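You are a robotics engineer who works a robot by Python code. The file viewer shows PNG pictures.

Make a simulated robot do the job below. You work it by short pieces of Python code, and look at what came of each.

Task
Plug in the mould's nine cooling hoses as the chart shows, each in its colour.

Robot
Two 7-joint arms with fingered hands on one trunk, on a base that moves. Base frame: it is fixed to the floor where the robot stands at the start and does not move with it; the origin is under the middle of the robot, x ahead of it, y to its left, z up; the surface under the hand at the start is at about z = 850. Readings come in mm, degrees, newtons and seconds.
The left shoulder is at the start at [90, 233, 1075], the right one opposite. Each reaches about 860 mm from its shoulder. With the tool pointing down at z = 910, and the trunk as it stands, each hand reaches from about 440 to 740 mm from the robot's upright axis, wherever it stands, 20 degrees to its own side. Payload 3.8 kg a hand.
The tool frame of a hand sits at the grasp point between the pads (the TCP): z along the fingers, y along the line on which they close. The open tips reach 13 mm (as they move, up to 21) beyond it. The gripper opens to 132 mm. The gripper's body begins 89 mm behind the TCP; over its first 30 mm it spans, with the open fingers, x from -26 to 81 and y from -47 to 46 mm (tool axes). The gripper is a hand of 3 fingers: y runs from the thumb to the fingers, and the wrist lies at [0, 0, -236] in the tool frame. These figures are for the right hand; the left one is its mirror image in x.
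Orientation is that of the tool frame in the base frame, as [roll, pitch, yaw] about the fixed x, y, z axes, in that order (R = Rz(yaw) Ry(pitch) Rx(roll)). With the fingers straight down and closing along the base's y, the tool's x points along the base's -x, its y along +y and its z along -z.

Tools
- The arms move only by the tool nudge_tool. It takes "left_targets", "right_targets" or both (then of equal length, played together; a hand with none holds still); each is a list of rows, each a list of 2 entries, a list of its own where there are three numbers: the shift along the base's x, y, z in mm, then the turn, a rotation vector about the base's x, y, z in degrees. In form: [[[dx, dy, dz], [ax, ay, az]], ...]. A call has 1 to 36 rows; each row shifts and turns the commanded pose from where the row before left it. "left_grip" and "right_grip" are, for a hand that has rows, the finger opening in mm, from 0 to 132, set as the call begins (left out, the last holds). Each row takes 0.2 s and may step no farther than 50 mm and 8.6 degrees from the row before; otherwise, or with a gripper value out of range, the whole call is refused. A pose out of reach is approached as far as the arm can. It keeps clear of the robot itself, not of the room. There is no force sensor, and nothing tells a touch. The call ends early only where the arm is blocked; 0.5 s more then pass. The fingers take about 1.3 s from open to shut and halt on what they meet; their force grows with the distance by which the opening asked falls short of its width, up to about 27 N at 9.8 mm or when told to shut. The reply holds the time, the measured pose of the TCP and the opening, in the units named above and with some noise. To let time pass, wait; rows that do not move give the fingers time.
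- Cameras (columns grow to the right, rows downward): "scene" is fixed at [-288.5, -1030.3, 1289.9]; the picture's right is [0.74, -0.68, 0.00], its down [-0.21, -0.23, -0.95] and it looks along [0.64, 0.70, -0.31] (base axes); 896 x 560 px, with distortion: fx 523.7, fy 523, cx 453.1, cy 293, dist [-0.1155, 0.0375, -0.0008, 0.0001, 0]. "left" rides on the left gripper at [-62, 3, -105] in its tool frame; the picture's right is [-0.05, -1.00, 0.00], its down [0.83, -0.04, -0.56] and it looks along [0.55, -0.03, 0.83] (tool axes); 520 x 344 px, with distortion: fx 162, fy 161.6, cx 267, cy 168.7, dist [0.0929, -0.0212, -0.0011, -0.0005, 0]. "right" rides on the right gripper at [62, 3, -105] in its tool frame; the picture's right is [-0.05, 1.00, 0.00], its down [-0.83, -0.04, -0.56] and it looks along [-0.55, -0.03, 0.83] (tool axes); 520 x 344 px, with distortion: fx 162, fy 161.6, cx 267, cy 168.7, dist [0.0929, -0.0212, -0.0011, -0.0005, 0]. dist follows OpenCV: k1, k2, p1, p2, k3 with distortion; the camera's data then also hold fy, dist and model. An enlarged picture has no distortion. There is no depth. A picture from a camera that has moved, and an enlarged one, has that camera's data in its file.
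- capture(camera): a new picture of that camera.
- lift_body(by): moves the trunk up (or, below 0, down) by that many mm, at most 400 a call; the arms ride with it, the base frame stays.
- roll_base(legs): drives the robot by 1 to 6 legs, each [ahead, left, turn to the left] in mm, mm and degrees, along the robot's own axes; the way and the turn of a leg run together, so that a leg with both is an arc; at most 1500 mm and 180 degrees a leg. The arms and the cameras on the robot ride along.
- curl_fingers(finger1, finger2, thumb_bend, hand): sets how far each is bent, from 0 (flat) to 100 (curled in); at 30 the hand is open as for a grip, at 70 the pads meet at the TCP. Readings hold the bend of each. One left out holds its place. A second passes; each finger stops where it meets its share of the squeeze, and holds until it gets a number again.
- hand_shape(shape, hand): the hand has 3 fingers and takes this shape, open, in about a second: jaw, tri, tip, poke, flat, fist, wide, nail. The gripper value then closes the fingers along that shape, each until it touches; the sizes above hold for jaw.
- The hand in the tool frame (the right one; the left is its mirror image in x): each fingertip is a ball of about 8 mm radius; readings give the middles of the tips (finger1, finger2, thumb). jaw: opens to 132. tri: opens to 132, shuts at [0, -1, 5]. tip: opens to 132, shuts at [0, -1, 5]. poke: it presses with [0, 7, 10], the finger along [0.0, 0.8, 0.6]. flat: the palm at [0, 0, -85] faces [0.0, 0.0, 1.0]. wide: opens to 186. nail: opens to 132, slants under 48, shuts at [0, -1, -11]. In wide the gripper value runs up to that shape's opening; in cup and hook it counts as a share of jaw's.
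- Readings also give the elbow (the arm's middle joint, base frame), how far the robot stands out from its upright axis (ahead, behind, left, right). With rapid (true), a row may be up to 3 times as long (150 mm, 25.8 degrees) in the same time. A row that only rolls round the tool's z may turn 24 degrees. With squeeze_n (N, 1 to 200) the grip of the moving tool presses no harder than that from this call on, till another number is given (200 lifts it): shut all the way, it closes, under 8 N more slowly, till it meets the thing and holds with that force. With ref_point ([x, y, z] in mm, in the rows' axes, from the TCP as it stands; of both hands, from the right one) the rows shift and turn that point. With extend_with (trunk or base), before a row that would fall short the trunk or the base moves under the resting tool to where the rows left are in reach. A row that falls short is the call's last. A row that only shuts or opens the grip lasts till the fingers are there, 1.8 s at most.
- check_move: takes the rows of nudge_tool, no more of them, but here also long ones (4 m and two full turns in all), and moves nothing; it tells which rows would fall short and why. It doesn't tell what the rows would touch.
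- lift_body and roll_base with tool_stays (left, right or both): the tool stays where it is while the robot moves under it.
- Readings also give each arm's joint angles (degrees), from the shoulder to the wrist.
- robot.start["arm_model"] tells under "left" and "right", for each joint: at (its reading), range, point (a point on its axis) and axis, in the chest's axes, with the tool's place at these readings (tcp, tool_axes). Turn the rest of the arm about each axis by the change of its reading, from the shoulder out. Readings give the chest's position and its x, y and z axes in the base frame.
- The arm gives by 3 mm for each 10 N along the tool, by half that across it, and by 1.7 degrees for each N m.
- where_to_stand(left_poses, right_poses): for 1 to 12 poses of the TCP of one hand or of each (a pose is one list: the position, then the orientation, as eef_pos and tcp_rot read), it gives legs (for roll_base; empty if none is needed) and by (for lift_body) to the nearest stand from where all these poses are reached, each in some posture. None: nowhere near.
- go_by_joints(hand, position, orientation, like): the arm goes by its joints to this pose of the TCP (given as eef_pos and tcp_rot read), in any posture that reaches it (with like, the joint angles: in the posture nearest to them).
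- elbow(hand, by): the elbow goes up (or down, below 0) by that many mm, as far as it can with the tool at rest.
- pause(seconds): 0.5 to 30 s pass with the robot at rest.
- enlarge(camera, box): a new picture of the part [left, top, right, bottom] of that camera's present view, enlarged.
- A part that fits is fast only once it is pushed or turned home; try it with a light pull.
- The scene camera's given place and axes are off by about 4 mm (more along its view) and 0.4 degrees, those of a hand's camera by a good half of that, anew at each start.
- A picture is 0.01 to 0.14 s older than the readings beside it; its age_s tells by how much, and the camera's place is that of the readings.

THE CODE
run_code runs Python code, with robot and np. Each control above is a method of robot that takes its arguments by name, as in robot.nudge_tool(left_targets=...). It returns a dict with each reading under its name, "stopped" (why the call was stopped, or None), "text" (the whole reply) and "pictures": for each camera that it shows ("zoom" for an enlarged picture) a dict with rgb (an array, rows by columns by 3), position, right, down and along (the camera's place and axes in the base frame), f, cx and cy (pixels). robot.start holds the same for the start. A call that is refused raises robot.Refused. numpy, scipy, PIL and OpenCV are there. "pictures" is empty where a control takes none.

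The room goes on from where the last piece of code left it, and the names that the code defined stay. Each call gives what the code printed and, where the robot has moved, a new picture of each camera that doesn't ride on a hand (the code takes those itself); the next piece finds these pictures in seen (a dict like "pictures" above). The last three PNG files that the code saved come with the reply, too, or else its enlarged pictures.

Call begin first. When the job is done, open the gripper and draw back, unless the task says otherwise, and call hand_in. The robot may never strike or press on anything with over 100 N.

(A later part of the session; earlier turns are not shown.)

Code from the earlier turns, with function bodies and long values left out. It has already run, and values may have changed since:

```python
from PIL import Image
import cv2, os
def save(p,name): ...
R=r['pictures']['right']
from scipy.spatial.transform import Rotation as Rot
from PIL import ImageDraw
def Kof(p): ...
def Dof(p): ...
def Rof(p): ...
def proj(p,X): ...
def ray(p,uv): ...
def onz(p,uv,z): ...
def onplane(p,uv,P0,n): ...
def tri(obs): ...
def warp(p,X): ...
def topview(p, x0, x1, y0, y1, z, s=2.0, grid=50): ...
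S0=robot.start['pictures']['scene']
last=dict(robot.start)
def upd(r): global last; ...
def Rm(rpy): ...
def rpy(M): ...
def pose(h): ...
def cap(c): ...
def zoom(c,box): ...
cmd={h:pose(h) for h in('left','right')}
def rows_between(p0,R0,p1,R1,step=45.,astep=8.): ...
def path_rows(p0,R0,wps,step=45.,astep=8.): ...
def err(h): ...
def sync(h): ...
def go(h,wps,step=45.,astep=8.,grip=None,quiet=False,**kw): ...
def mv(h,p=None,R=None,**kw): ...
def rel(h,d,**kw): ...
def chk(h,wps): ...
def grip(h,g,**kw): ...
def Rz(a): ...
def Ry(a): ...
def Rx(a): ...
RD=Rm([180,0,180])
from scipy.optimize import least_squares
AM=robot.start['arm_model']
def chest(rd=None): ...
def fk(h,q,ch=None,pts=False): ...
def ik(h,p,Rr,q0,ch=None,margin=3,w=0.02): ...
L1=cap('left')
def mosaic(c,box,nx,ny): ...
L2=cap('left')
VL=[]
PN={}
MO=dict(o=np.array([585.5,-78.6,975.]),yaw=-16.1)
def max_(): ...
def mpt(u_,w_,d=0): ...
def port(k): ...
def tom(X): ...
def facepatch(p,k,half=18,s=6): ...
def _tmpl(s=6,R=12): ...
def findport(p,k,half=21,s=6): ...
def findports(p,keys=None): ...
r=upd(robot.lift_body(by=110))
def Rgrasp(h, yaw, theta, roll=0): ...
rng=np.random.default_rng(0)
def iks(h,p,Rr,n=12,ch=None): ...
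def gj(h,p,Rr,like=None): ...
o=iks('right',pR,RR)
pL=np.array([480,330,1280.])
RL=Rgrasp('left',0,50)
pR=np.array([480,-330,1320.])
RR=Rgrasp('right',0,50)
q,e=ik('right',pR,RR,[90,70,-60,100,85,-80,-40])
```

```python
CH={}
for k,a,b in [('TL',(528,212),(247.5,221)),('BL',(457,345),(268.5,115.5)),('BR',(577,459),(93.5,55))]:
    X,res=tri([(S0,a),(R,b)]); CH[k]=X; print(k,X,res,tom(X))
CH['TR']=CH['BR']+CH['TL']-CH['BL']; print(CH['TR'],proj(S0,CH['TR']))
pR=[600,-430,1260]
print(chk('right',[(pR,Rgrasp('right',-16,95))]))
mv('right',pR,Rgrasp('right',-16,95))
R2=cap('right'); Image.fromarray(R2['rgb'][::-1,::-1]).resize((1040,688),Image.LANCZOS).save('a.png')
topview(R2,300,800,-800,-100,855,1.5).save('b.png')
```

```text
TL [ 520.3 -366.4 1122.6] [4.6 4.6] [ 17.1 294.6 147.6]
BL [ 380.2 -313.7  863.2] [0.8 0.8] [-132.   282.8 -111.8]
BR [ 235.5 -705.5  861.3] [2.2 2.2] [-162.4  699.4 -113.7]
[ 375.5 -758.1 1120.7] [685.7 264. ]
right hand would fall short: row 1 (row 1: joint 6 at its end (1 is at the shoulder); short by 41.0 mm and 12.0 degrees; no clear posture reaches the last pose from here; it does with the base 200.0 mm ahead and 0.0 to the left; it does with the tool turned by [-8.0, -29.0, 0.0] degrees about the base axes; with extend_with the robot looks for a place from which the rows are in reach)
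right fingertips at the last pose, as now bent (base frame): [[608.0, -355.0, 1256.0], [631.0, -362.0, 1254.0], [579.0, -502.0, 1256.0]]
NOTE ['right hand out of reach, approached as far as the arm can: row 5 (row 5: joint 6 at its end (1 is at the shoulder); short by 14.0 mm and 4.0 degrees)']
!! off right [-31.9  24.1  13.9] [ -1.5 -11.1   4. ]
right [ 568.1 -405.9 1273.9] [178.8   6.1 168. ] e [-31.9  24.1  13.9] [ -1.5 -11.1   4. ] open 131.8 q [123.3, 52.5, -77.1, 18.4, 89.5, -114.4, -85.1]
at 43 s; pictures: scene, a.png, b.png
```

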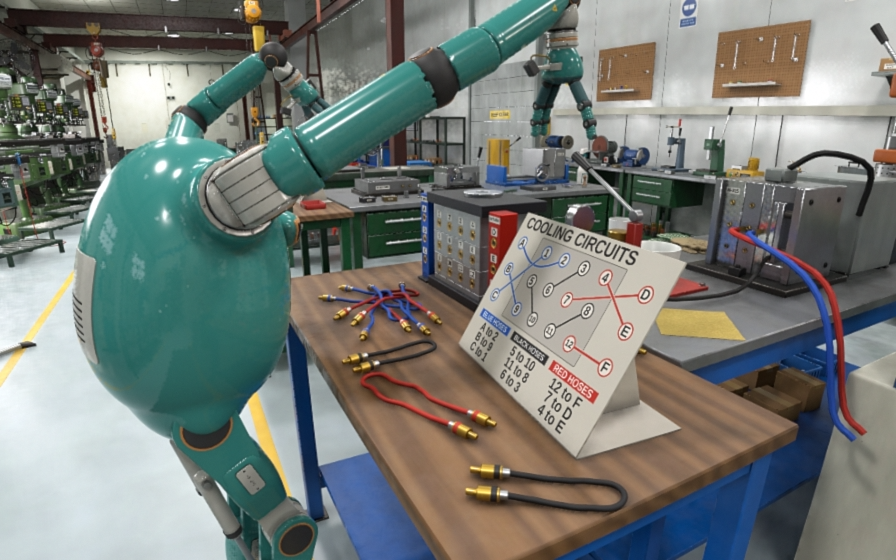

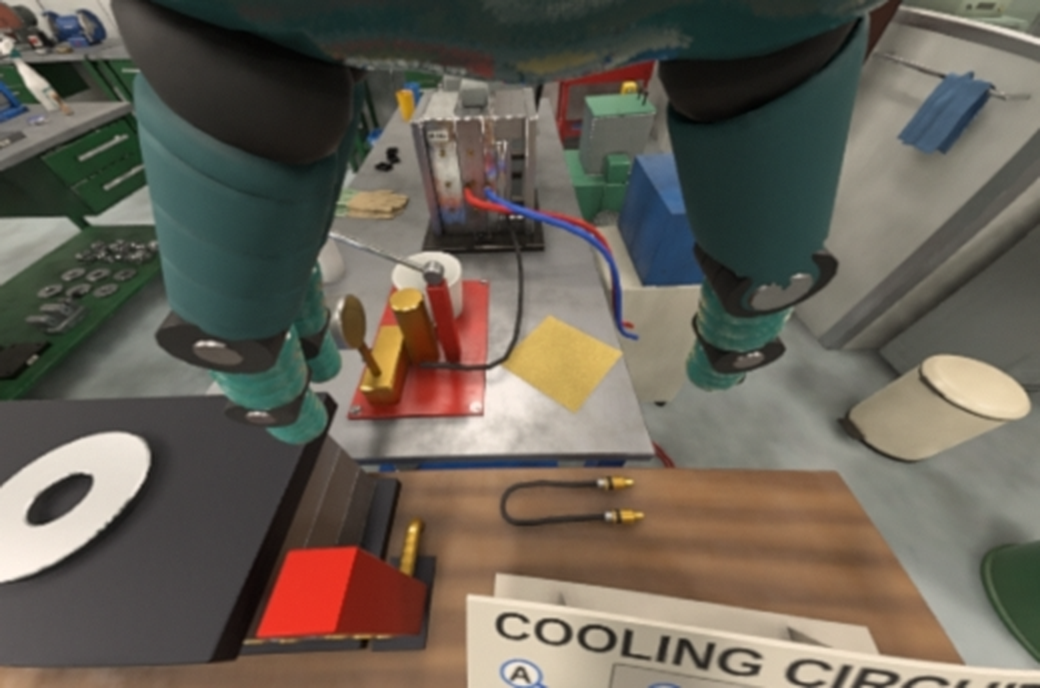

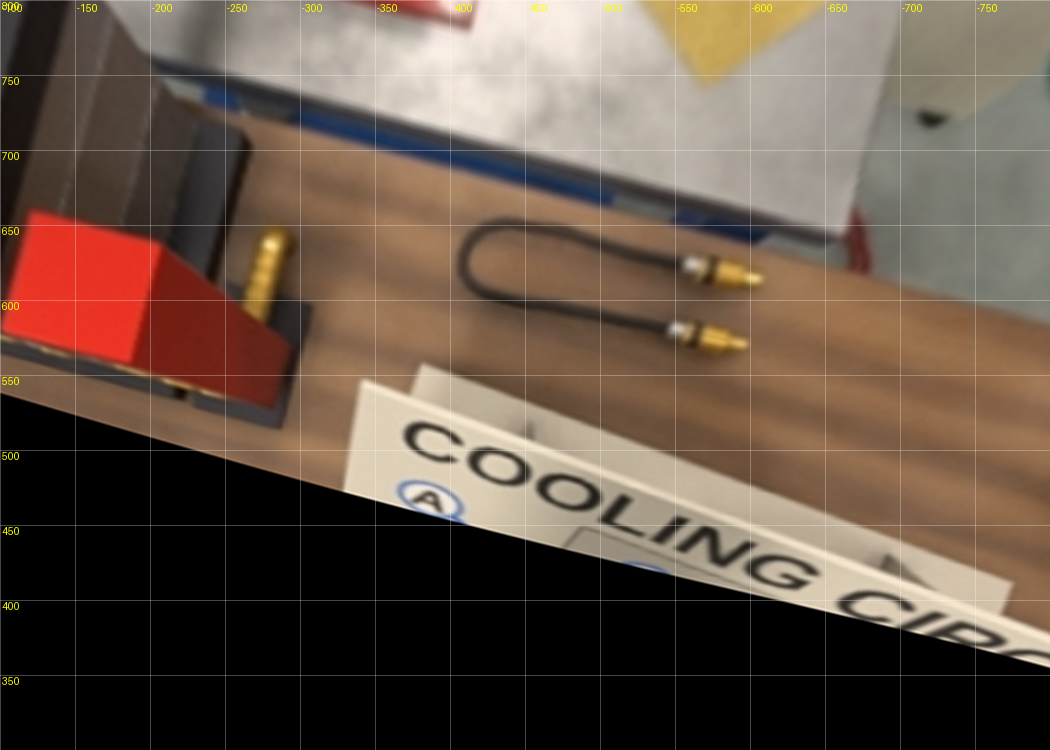

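```python
def ok(h,wps):
    t=chk(h,wps)
    if not t.startswith('every'): print('CHK',t.split('\n')[0]); return False
    return True
def sgo(h,wps,**kw):
    if ok(h,wps): return go(h,wps,**kw)
    return False
def smv(h,p=None,R=None,**kw): return sgo(h,[(p,R)],**kw)
sgo('right',[([460,-300,1260],Rgrasp('right',-16,65)),(mpt(30,200,-110),None)])
VR=[]
for p,Rr in [(mpt(20,0,-110),Rgrasp('right',-16,60)),(mpt(60,-10,-80),Rgrasp('right',5,55)),(mpt(-50,10,-70),Rgrasp('right',-35,65)),(mpt(0,30,-120),Rgrasp('right',-16,68,25)),(mpt(0,-10,-60),Rgrasp('right',-16,45))]:
    if smv('right',p,Rr):
        v=mosaic('right',[110,20,430,250],2,2); v['tool']=pose('right'); v['ports']=findports(v); VR.append(v); print(list(v['ports']))
Image.fromarray(VR[0]['rgb'][::-1,::-1]).save('a.png')
```

```text
right [ 472.9  -74.7 1177.5] [-180.    25.2  163.6] e [1.4 2.2 2.5] [-0.1 -0.2 -0.4] open 131.8 q [124.9, 50.9, -80.7, 102.2, 96.3, -92.8, 3.5]
right [475.8 -66.9 974.6] [179.8  30.3 163.6] e [ 1.5  0.4 -0.4] [ 0.1 -0.3 -0.3] open 131.8 q [109.5, 43.1, -94.0, 114.4, 69.5, -80.5, 24.7]
['6', '7', '8', '9', '10', '11', '12', 'C']
right [ 494.8 -111.9  965.1] [ 179.9   35.4 -175.2] e [2.8 2.2 0.1] [ 0.1 -0.4 -0.1] open 131.8 q [106.0, 57.9, -99.0, 123.6, 54.9, -65.2, 6.3]
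['5', '6', '7', '8', '9', '10', '11', '12', 'F']
right [533.2 -10.  985.4] [179.9  25.2 144.8] e [1.1 1.1 0.4] [-0.  -0.2 -0.2] open 131.8 q [110.6, 26.9, -90.8, 82.6, 82.0, -86.0, 24.3]
['5', '6', '7', '8', '9', '10', '11', '12', 'C']
right [ 471.7  -43.3 1006. ] [153.3  19.8 154. ] e [1.5 2.  1. ] [ 0.   0.  -0.3] open 131.8 q [102.4, 57.4, -85.2, 122.1, 67.1, -61.0, 27.3]
['1', '2', '5', '6', '7', '8', '9', '10', '11', '12', 'C']
right [529.6 -60.5 966.2] [-179.9   45.3  163.8] e [1.7 1.5 1.2] [-0.2 -0.3 -0.3] open 131.8 q [107.8, 36.7, -99.1, 109.4, 52.7, -84.0, 30.2]
['2', '3', '6', '7', '8', '9', '10', '11', '12']
at 53 s; pictures: scene, a.png
```

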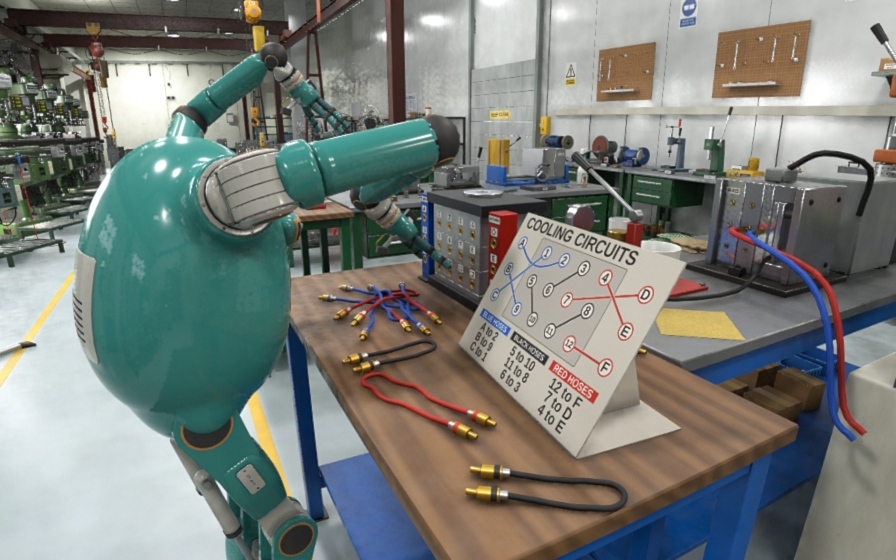

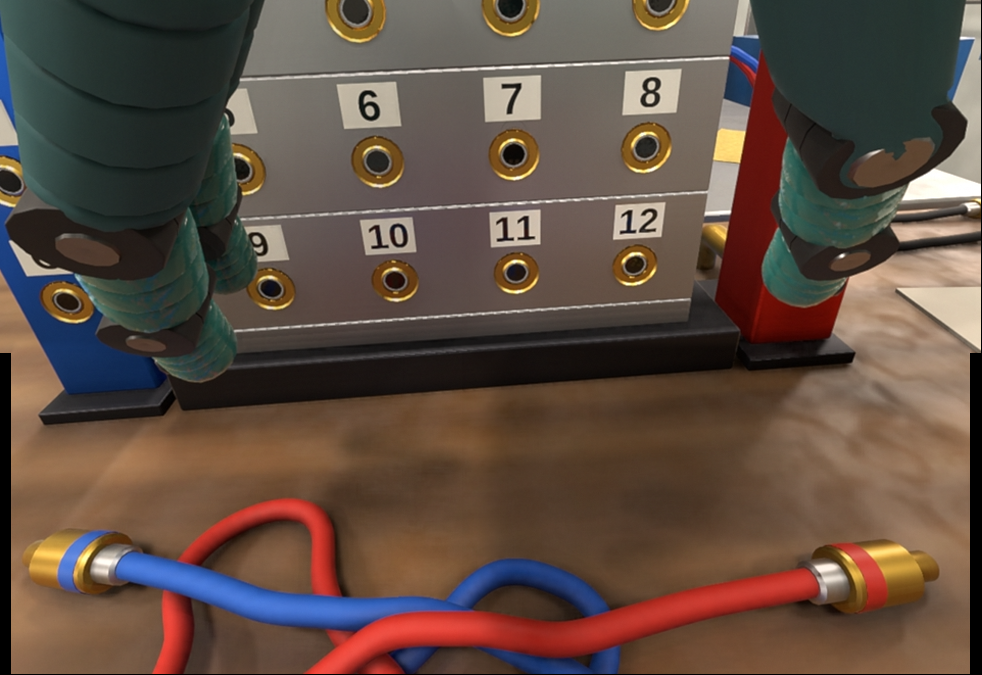

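```python
CAL={'left':np.zeros(6),'right':np.zeros(6),'scene':np.zeros(6)}
def corr(p,c):
    q=dict(p); Rc=Rof(p); q['position']=p['position']+c[:3]@Rc
    M=Rot.from_rotvec(c[3:],degrees=True).as_matrix().T@Rc
    q['right'],q['down'],q['along']=M; return q
SC=zoom('scene',[415,190,515,290]); SC['ports']=findports(SC); print(list(SC['ports']))
def bundle(views,pv=(0.3,0.1),verbose=True):
    names=['left','right','scene']
    def unpack(x):
        return x[:4],x[4:9],{n:x[9+6*i:15+6*i] for i,n in enumerate(names)},x[27:].reshape(-1,6)
    def pos(k,m,g):
        a=np.radians(m[3]); n=np.array([np.cos(a),np.sin(a),0]); u=np.array([np.sin(a),-np.cos(a),0])
        uu,ww=PN0[k]
        if k in 'ABCDEF': return m[:3]+u*np.sign(uu)*g[2]+np.array([0,0,ww/60*g[1]])+n*g[3]
        return m[:3]+u*uu/60*g[0]+np.array([0,0,ww/60*g[1]])
    def f(x):
        m,g,c,pvv=unpack(x); out=[]
        for i,(nm,v) in enumerate(views):
            q=corr(corr(v,pvv[i]),c[nm]); ks=list(v['ports'])
            out.append(((proj(q,np.array([pos(k,m,g) for k in ks]))-np.array([v['ports'][k][0] for k in ks]))/0.5).ravel())
        for n in names: out.append(c[n]/(np.array([2.5]*3+[.25]*3)*(2 if n=='scene' else 1)))
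        out.append((pvv/np.array([pv[0]]*3+[pv[1]]*3)).ravel()); out.append([g[4]])
        return np.concatenate(out)
    x0=np.r_[MO['o'],MO['yaw'],60,60,185,0,0,np.zeros(18),np.zeros(6*len(views))]
    s=least_squares(f,x0,loss='soft_l1'); m,g,c,pvv=unpack(s.x)
    cov=np.linalg.inv(s.jac.T@s.jac); sd=np.sqrt(np.diag(cov))
    with np.printoptions(precision=2):
        print('mould',m,sd[:4],'grid',g[:4],sd[4:8]); 
        for i,n in enumerate(names): print(n,c[n],sd[9+6*i:15+6*i])
        if verbose: print(pvv)
        print('rms px',0.5*np.sqrt(np.mean(s.fun[:-(19+6*len(views))]**2)))
    return m,g,c
PN0={k:v.copy() for k,v in PN.items()}
views=[('left',v) for v in VL]+[('right',v) for v in VR]
if len(SC['ports'])>3: views.append(('scene',SC))
m,g,c=bundle(views)
```

```text
[]
mould [586.66 -77.74 972.78 -14.84] [0.75 0.7  1.02 0.15] grid [ 60.24  60.21 185.81   0.03] [0.3  0.3  0.93 0.09]
left [-0.75  0.36  0.19 -0.16 -0.16 -0.02] [0.89 1.03 1.22 0.08 0.11 0.12]
right [ 2.14 -1.05  1.98 -0.29  0.02  0.29] [0.87 1.08 1.3  0.12 0.14 0.08]
scene [-0.  0. -0.  0.  0. -0.] [5.  5.  5.  0.5 0.5 0.5]
[[ 0.13  0.05  1.84 -0.03 -0.08  0.03]
 [-0.08 -0.94 -0.18  0.1   0.06 -0.01]
 [ 0.15  0.25 -0.23 -0.04  0.07 -0.05]
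 [-0.24  0.05  0.04 -0.03 -0.09  0.03]
 [ 0.33 -0.   -0.26  0.01  0.13  0.04]
 [ 0.09  0.25 -0.08 -0.12  0.04  0.03]
 [-0.12 -0.36 -0.07  0.05 -0.08 -0.17]
 [-0.11  0.36  0.08 -0.09 -0.01  0.03]
 [-0.07 -0.27  0.89  0.08 -0.05  0.02]]
rms px 0.14897470060501986
at 53 s; pictures: 122_zoom.png
```

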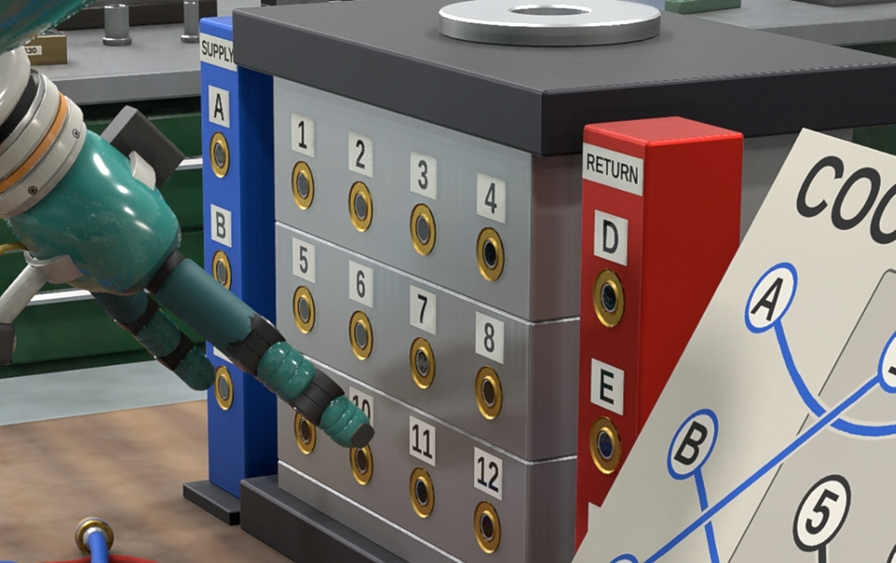

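```python
MO['o']=m[:3].copy(); MO['yaw']=m[3]; CAL.update(c); YAW=-14.84
scp={'A':(219,155),'1':(302,186),'2':(360,207),'3':(422,229),'4':(489,254),'5':(303,310),'6':(360,335),'7':(422,363),'8':(488,393),'11':(422,493),'12':(486,527),'D':(609,298),'E':(605,445),'C':(224,387)}
SC['ports']={k:(np.array(v,float),) for k,v in scp.items()}
def settle(t=0.5): upd(robot.pause(seconds=t))
for p,Rr in [(mpt(0,20,-100),Rgrasp('right',-15,45)@Rz(60)),(mpt(0,40,-100),Rgrasp('right',-15,40)@Rz(-70)),(mpt(0,40,-100),Rgrasp('right',-15,30)@Rz(-130)),(mpt(0,20,-60),Rgrasp('right',-15,25)@Rz(-175))]:
    if smv('right',p,Rr):
        settle()
        v=mosaic('right',[110,0,430,250],2,2); v['tool']=pose('right'); v['ports']=findports(corr(v,CAL['right'])); print(list(v['ports']))
        if len(v['ports'])>=3: VR.append(v)
views=[('left',v) for v in VL]+[('right',v) for v in VR]+[('scene',SC)]
m,g,c=bundle(views)
```

```text
right [490.  -50.3 993.4] [138.8  20.7  96.7] e [0.  1.8 0.6] [ 0.  -0.3 -0.4] open 131.8 q [100.1, 37.3, -85.0, 116.6, 50.3, -97.9, 86.7]
['3', '4', '5', '6', '7', '8', '9', '11', '12', 'E', 'F']
right [ 492.4  -50.7 1012. ] [-132.    15.2 -118. ] e [ 2.4  1.4 -0.8] [0.1 0.2 0.2] open 131.8 q [123.7, 34.4, -108.5, 118.6, 59.0, -81.6, -28.0]
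['1', '2', '3', '4', '5', '6', '7', '8', '9', '10', '11', '12', 'A', 'B', 'C']
right [ 492.2  -50.7 1012.2] [-127.   -33.7  -82. ] e [ 2.2  1.4 -0.6] [0.1 0.  0.2] open 131.8 q [133.4, 23.8, -121.6, 120.3, 56.0, -79.8, -71.9]
['1', '2', '3', '5', '6', '7', '8', '9', '10', '11', '12', 'B', 'C']
right [531.7 -60.9 995.3] [-169.6  -64.4  -26.6] e [3.  1.5 2.5] [-0.   0.2 -0.1] open 131.8 q [134.3, 16.6, -132.1, 113.8, 52.3, -73.8, -110.6]
['1', '2', '3', '4', '5', '6', '7', '8', '9', '10', '11', '12', 'F']
mould [587.53 -78.65 973.81 -14.92] [0.59 0.23 0.53 0.06] grid [ 59.87  59.84 184.71   0.06] [0.18 0.18 0.58 0.08]
left [-0.1  -1.48  1.24 -0.14 -0.11  0.03] [0.29 0.39 0.93 0.08 0.08 0.07]
right [ 1.85  0.57  3.85 -0.31 -0.01  0.32] [0.21 0.36 0.89 0.06 0.06 0.05]
scene [ 2.92  3.58  3.21 -0.24 -0.28  0.04] [2.19 1.69 4.18 0.12 0.14 0.14]
[[ 0.17  0.02  1.91 -0.03 -0.07  0.03]
 [-0.2  -0.66 -0.01  0.08  0.06 -0.02]
 [ 0.22  0.47 -0.28 -0.06  0.07 -0.04]
 [-0.19 -0.02 -0.07 -0.   -0.08  0.03]
 [ 0.38 -0.02 -0.26  0.02  0.11  0.05]
 [-0.03  0.18 -0.32 -0.08 -0.01  0.03]
 [-0.04 -0.35 -0.18  0.05 -0.07 -0.15]
 [ 0.01  0.38 -0.04 -0.12  0.03  0.03]
 [-0.12 -0.47  0.98  0.13 -0.09  0.01]
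 [ 0.    0.49  0.21 -0.04  0.    0.12]
 [ 0.34 -0.13  0.06  0.07  0.18 -0.09]
 [-0.11  0.09 -0.05 -0.04 -0.02  0.01]
 [-0.2  -0.12  0.2  -0.01 -0.04 -0.01]
 [ 0.01  0.01  0.01 -0.01 -0.01  0.  ]]
rms px 0.18427698210652046
at 64 s; pictures: scene, 148_zoom.png, 149_zoom.png, 150_zoom.png
```

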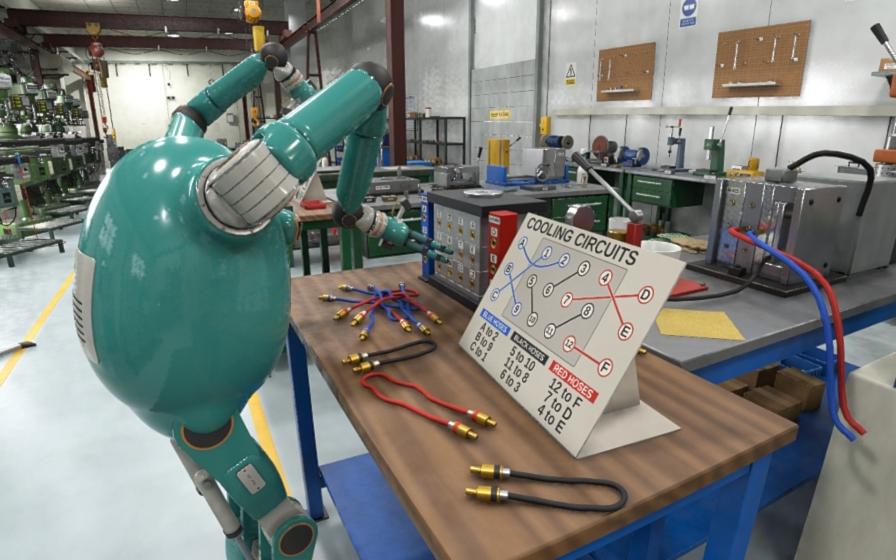

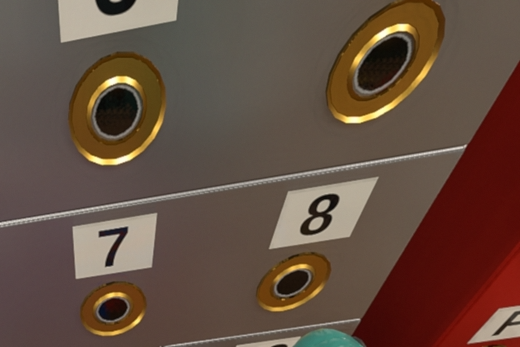

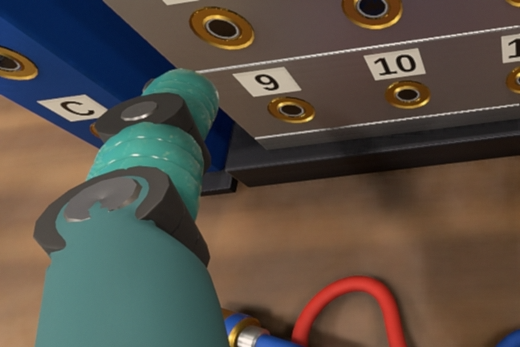

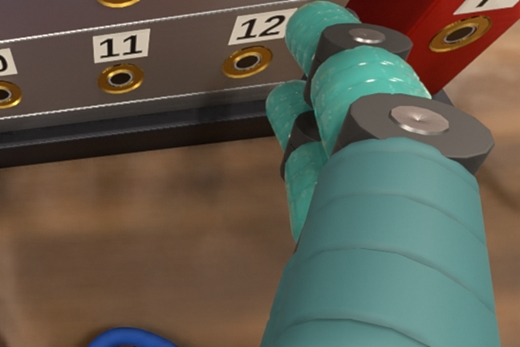

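```python
import inspect
def bundle(views,pv=(0.35,0.1)):
    names=['left','right','scene']
    def unpack(x): return x[:4],{n:x[4+6*i:10+6*i] for i,n in enumerate(names)},x[22:].reshape(-1,6)
    def pos(k,m):
        a=np.radians(m[3]); u=np.array([np.sin(a),-np.cos(a),0]); return m[:3]+u*PN[k][0]+np.array([0,0,PN[k][1]])
    def f(x):
        m,c,pvv=unpack(x); out=[]
        for i,(nm,v) in enumerate(views):
            q=corr(corr(v,pvv[i]),c[nm]); ks=list(v['ports'])
            out.append(((proj(q,np.array([pos(k,m) for k in ks]))-np.array([v['ports'][k][0] for k in ks]))/0.5).ravel())
        for n in names: out.append(c[n]/(np.array([2.5]*3+[.25]*3)*(2 if n=='scene' else 1)))
        out.append((pvv/np.array([pv[0]]*3+[pv[1]]*3)).ravel())
        return np.concatenate(out)
    s=least_squares(f,np.r_[MO['o'],MO['yaw'],np.zeros(18+6*len(views))],loss='soft_l1'); m,c,pvv=unpack(s.x)
    with np.printoptions(precision=2): print(m,c)
    return m,c
m,c=bundle(views); MO['o']=m[:3].copy(); MO['yaw']=YAW=m[3]; CAL.update(c)
def C(p,c): return corr(p,CAL[c])
def look(c,X,half=25,zmax=6.0):
    # enlarged picture round the 3D point X, half = half height in mm
    p=C(cap(c),c); uv=proj(p,X); dist=np.linalg.norm(np.asarray(X)-p['position'])
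    H0,W0=p['rgb'].shape[:2]
    hh=max(half*p['f']/dist,H0/zmax/2); hw=hh*W0/H0
    l=np.clip(uv[0]-hw,0,max(0,W0-2*hw)); t=np.clip(uv[1]-hh,0,max(0,H0-2*hh))
    z=C(zoom(c,[l,t,min(W0,l+2*hw),min(H0,t+2*hh)]),c); z['full']=p
    return z
sgo('right',[(mpt(0,40,-100),Rgrasp('right',-15,30)@Rz(-90)),(None,Rgrasp('right',-15,60))])
Xp=np.array([433,-186,853.])
PV=[]
for p,Rr in [(Xp+[40,0,50],Rgrasp('right',-5,110)),(Xp+[0,0,50],Rgrasp('right',-5,65)),(Xp+[0,10,45],Rgrasp('right',-95,75))]:
    if smv('right',p,Rr):
        settle(); PV.append(look('right',Xp,28))
Image.fromarray(np.vstack([v['rgb'] for v in PV])).resize((780,int(1.5*sum(v['rgb'].shape[0] for v in PV))),Image.LANCZOS).save('a.png')
```

```text
[587.57 -78.67 973.84 -14.92] {'left': array([-0.1 , -1.51,  0.86, -0.17, -0.12,  0.03]), 'right': array([ 1.86,  0.62,  3.44, -0.3 , -0.01,  0.32]), 'scene': array([ 2.69,  3.55,  0.32, -0.25, -0.27,  0.04])}
right [ 492.3  -49.8 1014.5] [-179.9   30.1  164.7] e [1.4 3.1 0.7] [-0.1 -0.1 -0.4] open 131.8 q [107.6, 42.1, -84.7, 109.3, 71.9, -86.9, 16.8]
STOPPED: stopped in row 7 (right hand): the arm was blocked; the commanded pose is now the measured one
NOTE ['stopped in row 7 (right hand): the arm was blocked; the commanded pose is now the measured one']
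!! off right [-0.2 25.1 20. ] [-0.6 -7.5 -0.8]
right [ 472.8 -160.9  923. ] [179.9 -12.5 174.2] e [-0.2 25.1 20. ] [-0.6 -7.5 -0.8] open 131.8 q [91.2, 50.9, -81.3, 84.4, 104.4, -87.1, -33.2]
right [ 436.4 -186.4  904. ] [-179.9   25.5  174.6] e [ 3.4 -0.4  1. ] [-0.1 -0.5 -0.4] open 131.8 q [87.2, 66.1, -88.3, 129.6, 55.4, -73.8, 6.2]
right [ 434.8 -177.3  897. ] [-179.7   15.4   84.6] e [ 1.8 -1.3 -1. ] [-0.4  0.3 -0.5] open 131.8 q [84.7, 49.4, -76.3, 103.1, 81.8, -97.5, 76.9]
at 76 s; pictures: scene, a.png
```

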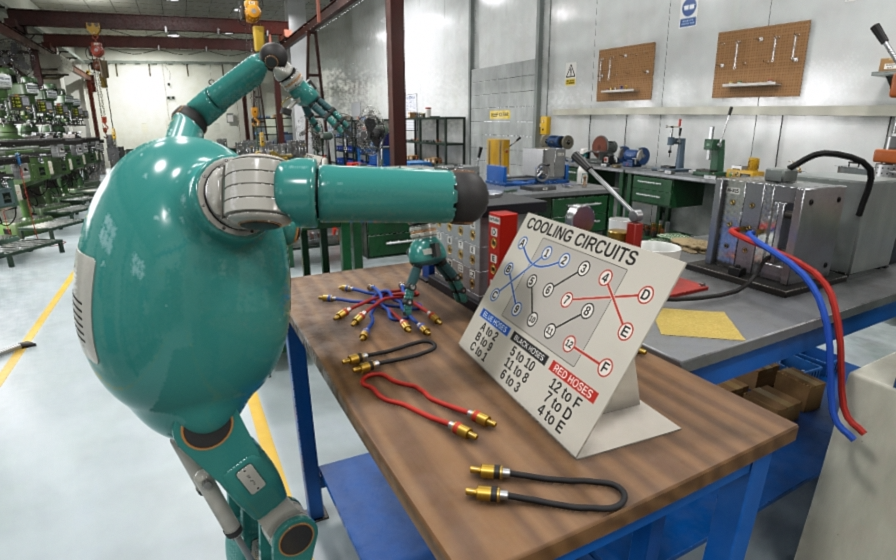

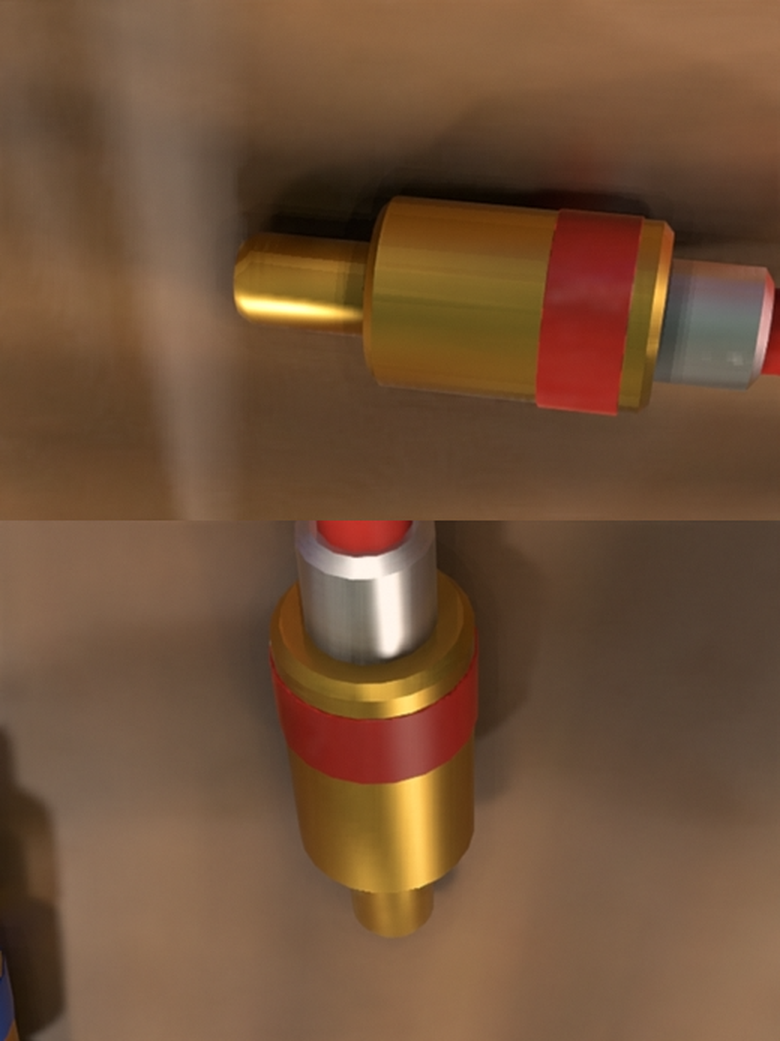

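```python
SCc=C(SC,'scene')
for nm,ob in [('plate LR',[(SCc,(541,154)),(C(VL[2],'left'),(1415,211)),(C(VL[1],'left'),(1403,116))]),('plate LL',[(SCc,(233,64)),(C(VL[2],'left'),(143,28))])]:
    X,res=tri(ob); print(nm,tom(X),res)
n_,u_,w_=max_()
X=tri([(SCc,(541,154)),(C(VL[2],'left'),(1415,211))])[0]
print('plate top',tom(onplane(SCc,(541,90),X,n_)))
for nm,uv in [('red TL',(584,124)),('red TR',(646,144)),('blue TL',(201,17)),('body R',(532,155)),('body L',(275,78))]:
    print(nm,tom(onplane(SCc,uv,MO['o'],n_)))
print('red back',tom(onplane(SCc,(743,133),mpt(207,0),u_)))
v0=C(VR[0],'right')
for nm,ob in [('base TR',[(v0,(738,326)),(C(VL[3],'left'),(1070,500))]),('base BL',[(v0,(183,409)),(C(VL[3],'left'),(435,494))]),('base TL',[(v0,(172,378)),(C(VL[3],'left'),(419,459))]),('foot BR',[(v0,(854,362)),(C(VL[3],'left'),(1180,537))])]:
    X,res=tri(ob); print(nm,tom(X),X[2],res)
SC2=zoom('scene',[415,190,515,290])
a=SC['rgb'][:,500:].astype(np.float32).mean(-1); b=SC2['rgb'][:,500:].astype(np.float32).mean(-1)
print('shift px',cv2.phaseCorrelate(a[80:500,60:250].copy(),b[80:500,60:250].copy()))
Image.fromarray(np.hstack([SC['rgb'][:,450:],SC2['rgb'][:,450:]])).save('a.png')
for v,o in zip(PV,[0,1]): print(v['f'],v['position'])
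print(tri([(PV[0],(234/1.5,278/1.5)),(PV[1],(393/1.5,(918-520)/1.5))]))
```

```text
plate LR [ -8.9 146.6 110.8] [1.2 0.8 1.5]
plate LL [  -7.5 -149.3  110.1] [0.3 0.3]
plate top [ -8.4 145.3 137.1]
red TL [  0.  164.5 125.8]
red TR [  0.  209.9 124.7]
blue TL [  -0.  -202.9  126.5]
body R [  0.  124.6 107.5]
body L [  -0.  -117.8  107.3]
red back [ 46.1 207.  124.9]
base TR [-159.9  -10.2   40.4] 1014.2269119446267 [16.6 16.6]
base BL [-214.4  -13.5   88.8] 1062.660667049391 [27.6 27.6]
base TL [-218.6  -13.5   92.1] 1065.9170981753957 [25.5 25.5]
foot BR [-168.   -13.8   49. ] 1022.7963123994357 [15.4 15.4]
shift px ((-0.0038623750711650473, -0.008934773449766453), 0.9248591446214252)
925.6 [ 340.3 -172.3  968.7]
986.6 [448.1 -93.8 980.9]
(array([ 430.6, -201.9,  856.7]), array([0.4, 0.4]))
at 76 s; pictures: a.png
```

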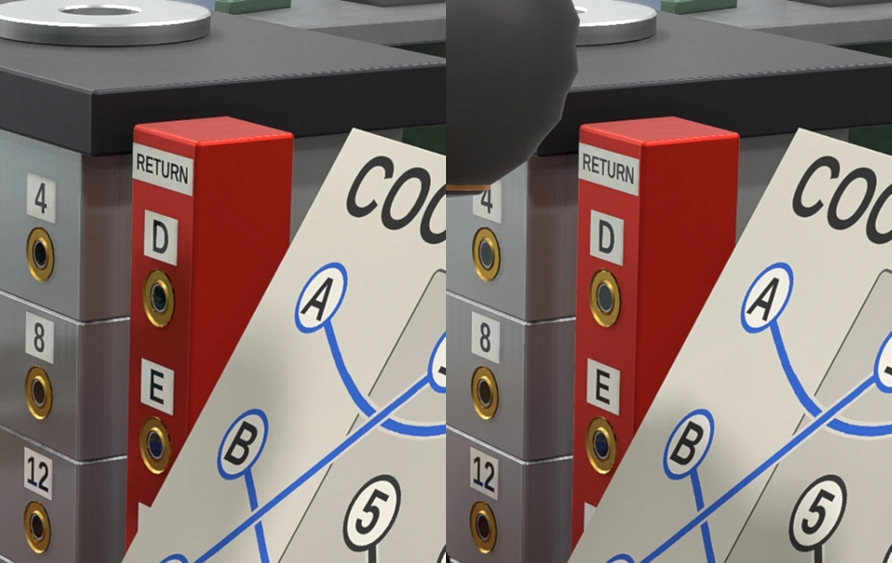

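```python
TZ=848.5
p_,R_=VR[4]['tool']
for uv in[(131,106),(186,158),(101,135),(165,187)]:
    print([ (onplane(SCc,uv,p_+R_[:,1]*y,R_[:,1])-p_)@R_ for y in(-15,15)])
def hand_spheres(h,opening):
    S=[]; sx=1 if h=='right' else -1; yt=opening/2+8
    def cap_(a,b,r,n):
        for t in np.linspace(0,1,n): S.append(np.r_[np.array(a)*(1-t)+np.array(b)*t,r])
    for x,sy in[(12,1),(-12,1),(0,-1)]:
        tip=[x,sy*yt,4.5]; j3=[x,sy*(yt+15-0.09*opening),-12]; j2=[x,sy*(40+0.25*opening),-40]; j1=[x,sy*30,-88]
        cap_(tip,j3,8.3,3); S.append(np.r_[j3,10.5]); cap_(j3,j2,9.5,3); S.append(np.r_[j2,12.5]); cap_(j2,j1,11.5,4)
    for y in(-20,0,20): cap_([0,y,-108],[0,y*.5,-145],29,3)
    cap_([0,0,-160],[0,0,-200],36,4); S.append([0,0,-236,40])
    for y in(-10,10): cap_([-sx*36,y,-112],[-sx*36,y,-145],12,3)
    cap_([sx*66,3,-108],[sx*68,3,-122],19,2); cap_([sx*30,3,-120],[sx*55,3,-120],10,3)
    return np.array(S,float)
def arm_spheres(h,q,opening,ch=None):
    X,M,P=fk(h,q,ch,True); S=hand_spheres(h,opening); out=[np.c_[X+S[:,:3]@M.T,S[:,3]]]
    for a,b,r,n in[(P[5],P[3],42,9),(P[3],P[1],50,8)]:
        t=np.linspace(0.1,1,n)[:,None]; out.append(np.c_[a*(1-t)+b*t,np.full(n,r)])
    return np.vstack(out)
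def obox(lo,hi):
    n,u,w=max_(); lo=np.array(lo,float);hi=np.array(hi,float); c=(lo+hi)/2
    return (mpt(c[1],c[2],c[0]),np.array([n,u,w]),(hi-lo)/2)
def make_obs():
    wt=TZ-MO['o'][2]; O={}
    O['table']=obox([-400,-400,wt-40],[215,800,wt])
    O['body']=obox([-1,-124,wt],[200,124,110]); O['top']=obox([-9,-150,110],[210,150,138]); O['ring']=obox([40,-55,137],[150,55,148]); O['base']=obox([-9,-150,wt],[210,150,wt+25])
    O['red']=obox([-1,162,wt],[47,209,126]); O['blue']=obox([-1,-209,wt],[47,-162,126])
    O['redfoot']=obox([-12,152,wt],[60,220,wt+8]); O['bluefoot']=obox([-12,-220,wt],[60,-152,wt+8])
    a=CH['BR']-CH['BL']; b=CH['TL']-CH['BL']; ea=a/np.linalg.norm(a); eb=b-(b@ea)*ea; lb=np.linalg.norm(eb); eb/=lb; en=np.cross(ea,eb)
    O['chart']=(CH['BL']+a/2+eb*lb/2,np.array([ea,eb,en]),np.array([np.linalg.norm(a)/2+4,lb/2+6,4]))
    eh=np.array([-ea[1],ea[0],0]); c=(CH['BL']+CH['BR'])/2+eh*95; c[2]=TZ+3
    O['chartfoot']=(c,np.array([ea,eh,[0,0,1.]]),np.array([np.linalg.norm(a)/2+3,98,3]))
    c=(CH['BL']+CH['BR'])/2+eh*125; c[2]=TZ+70
    O['chartrib']=(c,np.array([ea,eh,[0,0,1.]]),np.array([np.linalg.norm(a)/2-50,45,70]))
    return O
Rr2=C(R2,'right'); Rc0=C(R,'right'); S0c=C(S0,'scene'); L1c=C(L1,'left'); L2c=C(L2,'left')
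CH['TL'],res=tri([(S0c,(527.5,212.5)),(Rr2,((1039-468)/2,(687-596)/2)),(Rc0,(249,221))]); print(CH['TL'],res)
CH['BL'],res=tri([(S0c,(457,345)),(Rc0,(268.5,115.5)),(L1c,(826/2,255/2))]); print(CH['BL'],res)
CH['BR'],res=tri([(S0c,(577,459)),(Rc0,(93.5,55))]); print(CH['BR'],res)
OBS=make_obs()
def clear(S):
    out={}
    for k,(c,A,hf) in OBS.items():
        l=np.abs((S[:,:3]-c)@A.T)-hf
        d=np.linalg.norm(np.maximum(l,0),axis=1)+np.minimum(l.max(1),0)-S[:,3]
        out[k]=(d.min(),int(d.argmin()))
    return out
def drawS(p,S,im=None):
    im=im or Image.fromarray(p['rgb']); d=ImageDraw.Draw(im)
    for s in S:
        uv=proj(p,s[:3]); r=s[3]*p['f']/((s[:3]-p['position'])@p['along'])
        if np.all(np.isfinite(uv)): d.ellipse([uv[0]-r,uv[1]-r,uv[0]+r,uv[1]+r],outline=(255,255,0))
    return im
def drawO(p,im):
    d=ImageDraw.Draw(im)
    for k,(c,A,hf) in OBS.items():
        V=np.array([[i,j,l] for i in(-1,1) for j in(-1,1) for l in(-1,1)]); X=c+(V*hf)@A
        for i in range(8):
            for j in range(i):
                if np.abs(V[i]-V[j]).sum()==2:
                    uv=proj(p,np.linspace(X[i],X[j],8))
                    if np.all(np.isfinite(uv)): d.line([tuple(x) for x in uv],fill=(255,0,255))
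    return im
z=C(zoom('scene',[300,150,800,480]),'scene')
drawO(z,drawS(z,arm_spheres('right',last['right_joint angles'],132))).save('a.png')
S=hand_spheres('right',132); drawS(SCc,np.c_[p_+S[:,:3]@R_.T,S[:,3]]).save('b.png')
```

```text
[array([ -44.6,  -15. , -137.9]), array([ -49.3,   15. , -126.1])]
[array([ -44.8,  -15. , -104. ]), array([-49.5,  15. , -91.3])]
[array([ -27.1,  -15. , -139.8]), array([ -31.2,   15. , -128.1])]
[array([ -29.6,  -15. , -102.9]), array([-33.9,  15. , -90.2])]
[ 526.1 -362.7 1114.9] [1.  2.3 1.6]
[ 384.9 -310.3  853.5] [3.  2.1 1.1]
[ 237.7 -705.1  852.9] [0.9 0.9]
at 76 s; pictures: a.png, b.png
```

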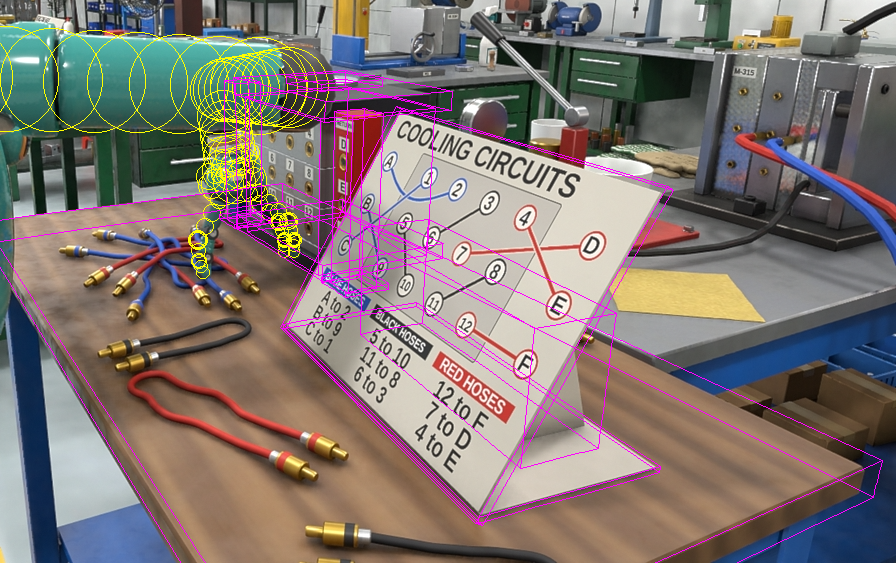

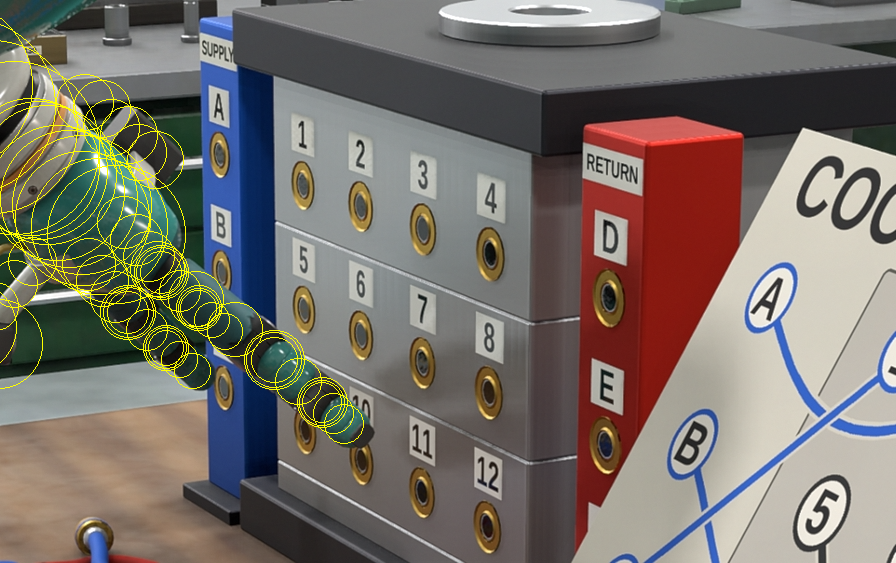

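```python
_as=arm_spheres
def arm_spheres(h,q,opening,ch=None):
    S=_as(h,q,opening,ch); P=fk(h,q,ch,True)[2]
    return np.vstack([S,np.r_[P[3],58]])
NHS=len(hand_spheres('right',50)); NFS=36
def path_clear(h,wps,opening=None,fm=0.,hm=4.,am=15.,verbose=True):
    opening=last[h+'_opening'] if opening is None else opening
    p0,R0=cmd[h]; q=np.array(last[h+'_joint angles']); worst={}
    for p1,R1 in wps:
        p1=p0 if p1 is None else np.asarray(p1,float); R1=R0 if R1 is None else R1
        rv=Rot.from_matrix(R1@R0.T).as_rotvec(); n=int(max(1,np.ceil(np.linalg.norm(p1-p0)/25),np.ceil(np.degrees(np.linalg.norm(rv))/8)))
        for t in np.arange(1,n+1)/n:
            p=p0+(p1-p0)*t; Rr=Rot.from_rotvec(rv*t).as_matrix()@R0
            q,e=ik(h,p,Rr,q,margin=1,w=0.05)
            S=arm_spheres(h,q,opening); H=hand_spheres(h,opening); S[:NHS,:3]=p+H[:,:3]@Rr.T
            for nm,sl in(('finger',slice(0,NFS)),('hand',slice(NFS,NHS)),('arm',slice(NHS,None))):
                for k,(d,i) in clear(S[sl]).items():
                    if nm not in worst or d<worst[nm][0]: worst[nm]=(round(d,1),k)
        p0,R0=p1,R1
    good=worst['finger'][0]>=fm and worst['hand'][0]>=hm and worst['arm'][0]>=am
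    if verbose and not good: print('CLEARANCE',{k:(float(v[0]),v[1]) for k,v in worst.items()})
    return good
def sgo(h,wps,fm=2.,hm=5.,am=15.,**kw):
    if ok(h,wps) and path_clear(h,wps,max(kw.get('grip') or 0,last[h+'_opening']),fm,hm,am): return go(h,wps,**kw)
    return False
DIM=dict(ln=14.,rn=4.6,cn=1.5,lb=30.,rb=10.,cb=1.3,b0=18.5,b1=26.5,rband=10.3,lf=10.,rf=6.5,cf=1.2)
def plug_geom(D):
    circ=[(-D['ln'],D['rn']-D['cn']),(-D['ln']+D['cn'],D['rn']),(0,D['rb']-D['cb']),(D['cb'],D['rb']),(D['b0'],D['rband']),(D['b1'],D['rband']),(D['lb']-D['cb'],D['rb']),(D['lb'],D['rb']-D['cb']),(D['lb'],D['rf']),(D['lb']+D['lf']-D['cf'],D['rf']),(D['lb']+D['lf'],D['rf']-D['cf'])]
    cyl=[(-D['ln']+D['cn'],0,D['rn']),(D['cb'],D['b0'],D['rb']),(D['b0'],D['b1'],D['rband']),(D['b1'],D['lb']-D['cb'],D['rb']),(D['lb'],D['lb']+D['lf']-D['cf'],D['rf'])]
    occ=cyl+[(0,D['lb'],D['rb']-D['cb']),(-D['ln'],0,D['rn']-D['cn']),(D['lb'],D['lb']+D['lf']+8,4.5)]
    return circ,cyl,occ
def basis(a,ref):
    e1=ref-(ref@a)*a; e1=e1/np.linalg.norm(e1); return e1,np.cross(a,e1)
def plug_pts(cam,P,a,D,fixed=None):
    # returns 3D points, 3D tangents, mask of visible ones
    circ,cyl,occ=plug_geom(D); e1,e2=basis(a,cam-P); dp=(cam-P)@e1; sc=-(cam-P)@a
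    S=[];Rr=[];PH=[];TY=[]
    for s,r in circ:
        ph=np.linspace(-np.pi,np.pi,48 if r>8 else 24,endpoint=False); S+=[s]*len(ph); Rr+=[r]*len(ph); PH+=list(ph); TY+=[0]*len(ph)
    for (s0,s1,r),n in zip(cyl,[9,12,6,2,6]):
        for sg in(-1,1):
            ss=s0+(s1-s0)*(np.arange(n)+.5)/n; S+=list(ss); Rr+=[r]*n; PH+=[sg*np.arccos(r/dp)]*n; TY+=[1]*n
    S,Rr,PH,TY=map(np.array,(S,Rr,PH,TY))
    x=Rr*np.cos(PH); y=Rr*np.sin(PH)
    X=P-np.outer(S,a)+np.outer(x,e1)+np.outer(y,e2)
    T=np.where(TY[:,None]==1,a[None],-np.outer(np.sin(PH),e1)+np.outer(np.cos(PH),e2))
    if fixed is not None: return X,T,fixed
    vis=np.ones(len(S),bool); dx=dp-x; dy=-y; ds=sc-S
    A=dx*dx+dy*dy; B=x*dx+y*dy
    for s0,s1,r in occ:
        r-=0.12; Cc=x*x+y*y-r*r; disc=B*B-A*Cc; sq=np.sqrt(np.maximum(disc,0)); t0=(-B-sq)/A; t1=(-B+sq)/A
        dsn=np.where(np.abs(ds)<1e-6,1e-6,ds); ta=(s0+.05-S)/dsn; tb=(s1-.05-S)/dsn
        lo=np.maximum(np.maximum(t0,np.minimum(ta,tb)),1e-4); hi=np.minimum(t1,np.maximum(ta,tb))
        vis&=~((disc>0)&(hi>lo))
    return X,T,vis
def occl(cam,X,S):
    if S is None: return np.zeros(len(X),bool)
    d=X-cam; L_=np.linalg.norm(d,axis=1); d=d/L_[:,None]; v=S[:,:3]-cam; t=d@v.T
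    return (((v*v).sum(1)[None]-t*t<S[:,3][None]**2)&(t<L_[:,None])&(t>0)).any(1)
def grads(p,sig):
    key='g%.1f'%sig
    if key not in p:
        im=cv2.GaussianBlur(p['rgb'].astype(np.float32),(0,0),sig); sm=im.sum(-1,keepdims=True)+40
        F=np.concatenate([im/sm*3.0,0.35*np.log(sm)],-1)
        p[key]=(cv2.Sobel(F,cv2.CV_32F,1,0,ksize=3)/8*sig,cv2.Sobel(F,cv2.CV_32F,0,1,ksize=3)/8*sig)
    return p[key]
def samp(p,uv,nrm,sig):
    gx,gy=grads(p,sig); sh=uv.shape[:-1]; m=np.nan_to_num(uv,nan=-50).reshape(-1,sh[-1],2).astype(np.float32)
    a=cv2.remap(gx,m[...,0],m[...,1],cv2.INTER_LINEAR).reshape(sh+(4,)); b=cv2.remap(gy,m[...,0],m[...,1],cv2.INTER_LINEAR).reshape(sh+(4,))
    return np.linalg.norm(a*nrm[...,0:1]+b*nrm[...,1:2],axis=-1),np.linalg.norm(-a*nrm[...,1:2]+b*nrm[...,0:1],axis=-1)
def contour(p,P,a,D,S=None):
    X,T,vis=plug_pts(p['position'],P,a,D); vis&=~occl(p['position'],X,S)
    uv=proj(p,X); t=proj(p,X+0.1*T)-uv; t/=np.linalg.norm(t,axis=1)[:,None]+1e-12
    H,W=p['rgb'].shape[:2]; vis&=(uv[:,0]>2)&(uv[:,1]>2)&(uv[:,0]<W-3)&(uv[:,1]<H-3)
    return uv,np.c_[-t[:,1],t[:,0]],vis
def pscore(p,P,a,D,S,sig):
    uv,nrm,vis=contour(p,P,a,D,S)
    if vis.sum()<20: return 0
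    g,gt=samp(p,uv[vis],nrm[vis],sig); return np.sum(np.sqrt(np.clip(g-gt,0,0.15)))/max(vis.sum(),200)
def perturb(P,a,x):
    e1,e2=basis(a,np.array([0.013,0.007,1.])); M=P-15*a+x[0]*a+x[1]*e1+x[2]*e2
    a2=a+np.radians(x[3])*e1+np.radians(x[4])*e2; a2/=np.linalg.norm(a2); return M+15*a2,a2
def fitplug(ps,P,a,Ss=None,rngs=(1.2,.8,.5,.35,.3),fitdim=(),prior=None,D=None):
    D=dict(D or DIM); Ss=Ss or [None]*len(ps); P0,a0=P,a
    for rg in rngs:
        data=[]
        for p,S in zip(ps,Ss):
            ppm=p['f']/((P-p['position'])@p['along']); uv,nrm,vis=contour(p,P,a,D,S)
            k=max(rg*ppm,1.5); off=np.linspace(-k,k,25); pts=uv[vis][:,None]+off[None,:,None]*nrm[vis][:,None]
            g,gt=samp(p,pts,np.repeat(nrm[vis][:,None],25,1),1.0); g=np.clip(g-0.7*gt,0,None); gw=g*np.exp(-0.5*(off/k)**2)
            j=gw.argmax(1); good=(j>0)&(j<24); j=np.clip(j,1,23); i=np.arange(len(j))
            den=g[i,j-1]-2*g[i,j]+g[i,j+1]; dj=np.clip(0.5*(g[i,j-1]-g[i,j+1])/np.where(den<-1e-9,den,-1),-1,1)
            tgt=uv[vis]+(off[j]+dj*(off[1]-off[0]))[:,None]*nrm[vis]; wgt=np.sqrt(np.clip(g[i,j]/0.06,0,1))*good*(g[i,j]>0.008)
            data.append((p,vis,tgt,nrm[vis],wgt,max(0.6,0.12*ppm)))
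        def f(x):
            P2,a2=perturb(P,a,x); D2=dict(D); 
            for kk,v in zip(fitdim,x[5:]): D2[kk]=D[kk]+v
            out=[]
            for p,vis,tgt,nr,wgt,sg in data:
                X=plug_pts(p['position'],P2,a2,D2,vis)[0][vis]; out.append(((proj(p,X)-tgt)*nr).sum(1)*wgt/sg)
            out.append(x*0.05)
            if prior is not None: out.append(prior(P2,a2))
            return np.concatenate(out)
        s=least_squares(f,np.zeros(5+len(fitdim)),loss='cauchy',max_nfev=15)
        P,a=perturb(P,a,s.x)
        for kk,v in zip(fitdim,s.x[5:]): D[kk]+=v
    return (P,a,D) if fitdim else (P,a)
def drawplug(p,P,a,S=None,k=2,D=None,crop=None,extra=None):
    im=Image.fromarray(p['rgb']); im=im.resize((int(im.width*k),int(im.height*k)),Image.LANCZOS); d=ImageDraw.Draw(im)
    uv,nrm,vis=contour(p,P,a,D or DIM,S)
    for x,y in (uv[vis]+.5)*k-.5: d.ellipse([x-.9,y-.9,x+.9,y+.9],fill=(0,255,0))
    if extra is not None:
        for x,y in (proj(p,extra)+.5)*k-.5:
            if np.isfinite(x): d.ellipse([x-1,y-1,x+1,y+1],fill=(255,0,255))
    if crop:
        c=(proj(p,P-10*a)+.5)*k; r=crop*k*p['f']/((P-p['position'])@p['along']); im=im.crop([int(c[0]-r),int(c[1]-r),int(c[0]+r),int(c[1]+r)])
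    return im
def hcat(ims):
    W=sum(i.width for i in ims);H=max(i.height for i in ims); o=Image.new('RGB',(W,H)); x=0
    for i in ims: o.paste(i,(x,0)); x+=i.width
    return o
tip=tri([(PV[0],(234/1.5,278/1.5)),(PV[1],(393/1.5,(918-520)/1.5))])[0]
rear=tri([(PV[0],(765/1.5,328/1.5)),(PV[1],(366/1.5,(525-520)/1.5))])[0]; print(tip,rear,np.linalg.norm(tip-rear))
a=(tip-rear)/np.linalg.norm(tip-rear); P=tip-14*a
P,a=fitplug(PV,P,a,rngs=(2,1.5,1))
P,a,D=fitplug(PV,P,a,fitdim=list(DIM),rngs=(1.2,1,.8,.6,.5,.4,.3,.3))
print(P,a*100,{k:round(float(v),2) for k,v in D.items()})
hcat([drawplug(p,P,a,D=D,k=1.6) for p in PV]).save('a.png')
```

```text
[ 430.6 -201.9  856.7] [ 436.5 -151.4  866.7] 51.76254931160845
Traceback (most recent call last):
  File "code23", line 127, in <module>
    P,a,D=fitplug(PV,P,a,fitdim=list(DIM),rngs=(1.2,1,.8,.6,.5,.4,.3,.3))
          ~~~~~~~^^^^^^^^^^^^^^^^^^^^^^^^^^^^^^^^^^^^^^^^^^^^^^^^^^^^^^^^
  File "code23", line 105, in fitplug
    s=least_squares(f,np.zeros(5+len(fitdim)),loss='cauchy',max_nfev=15)
  File "code23", line 101, in f
    X=plug_pts(p['position'],P2,a2,D2,vis)[0][vis]; out.append(((proj(p,X)-tgt)*nr).sum(1)*wgt/sg)
      ~~~~~~~~~~~~~~~~~~~~~~~~~~~~~~~~~~~~~~~^^^^^
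IndexError: boolean index did not match indexed array along axis 0; size of axis is 430 but size of corresponding boolean axis is 478
at 76 s; pictures: none, as the robot has not moved
```

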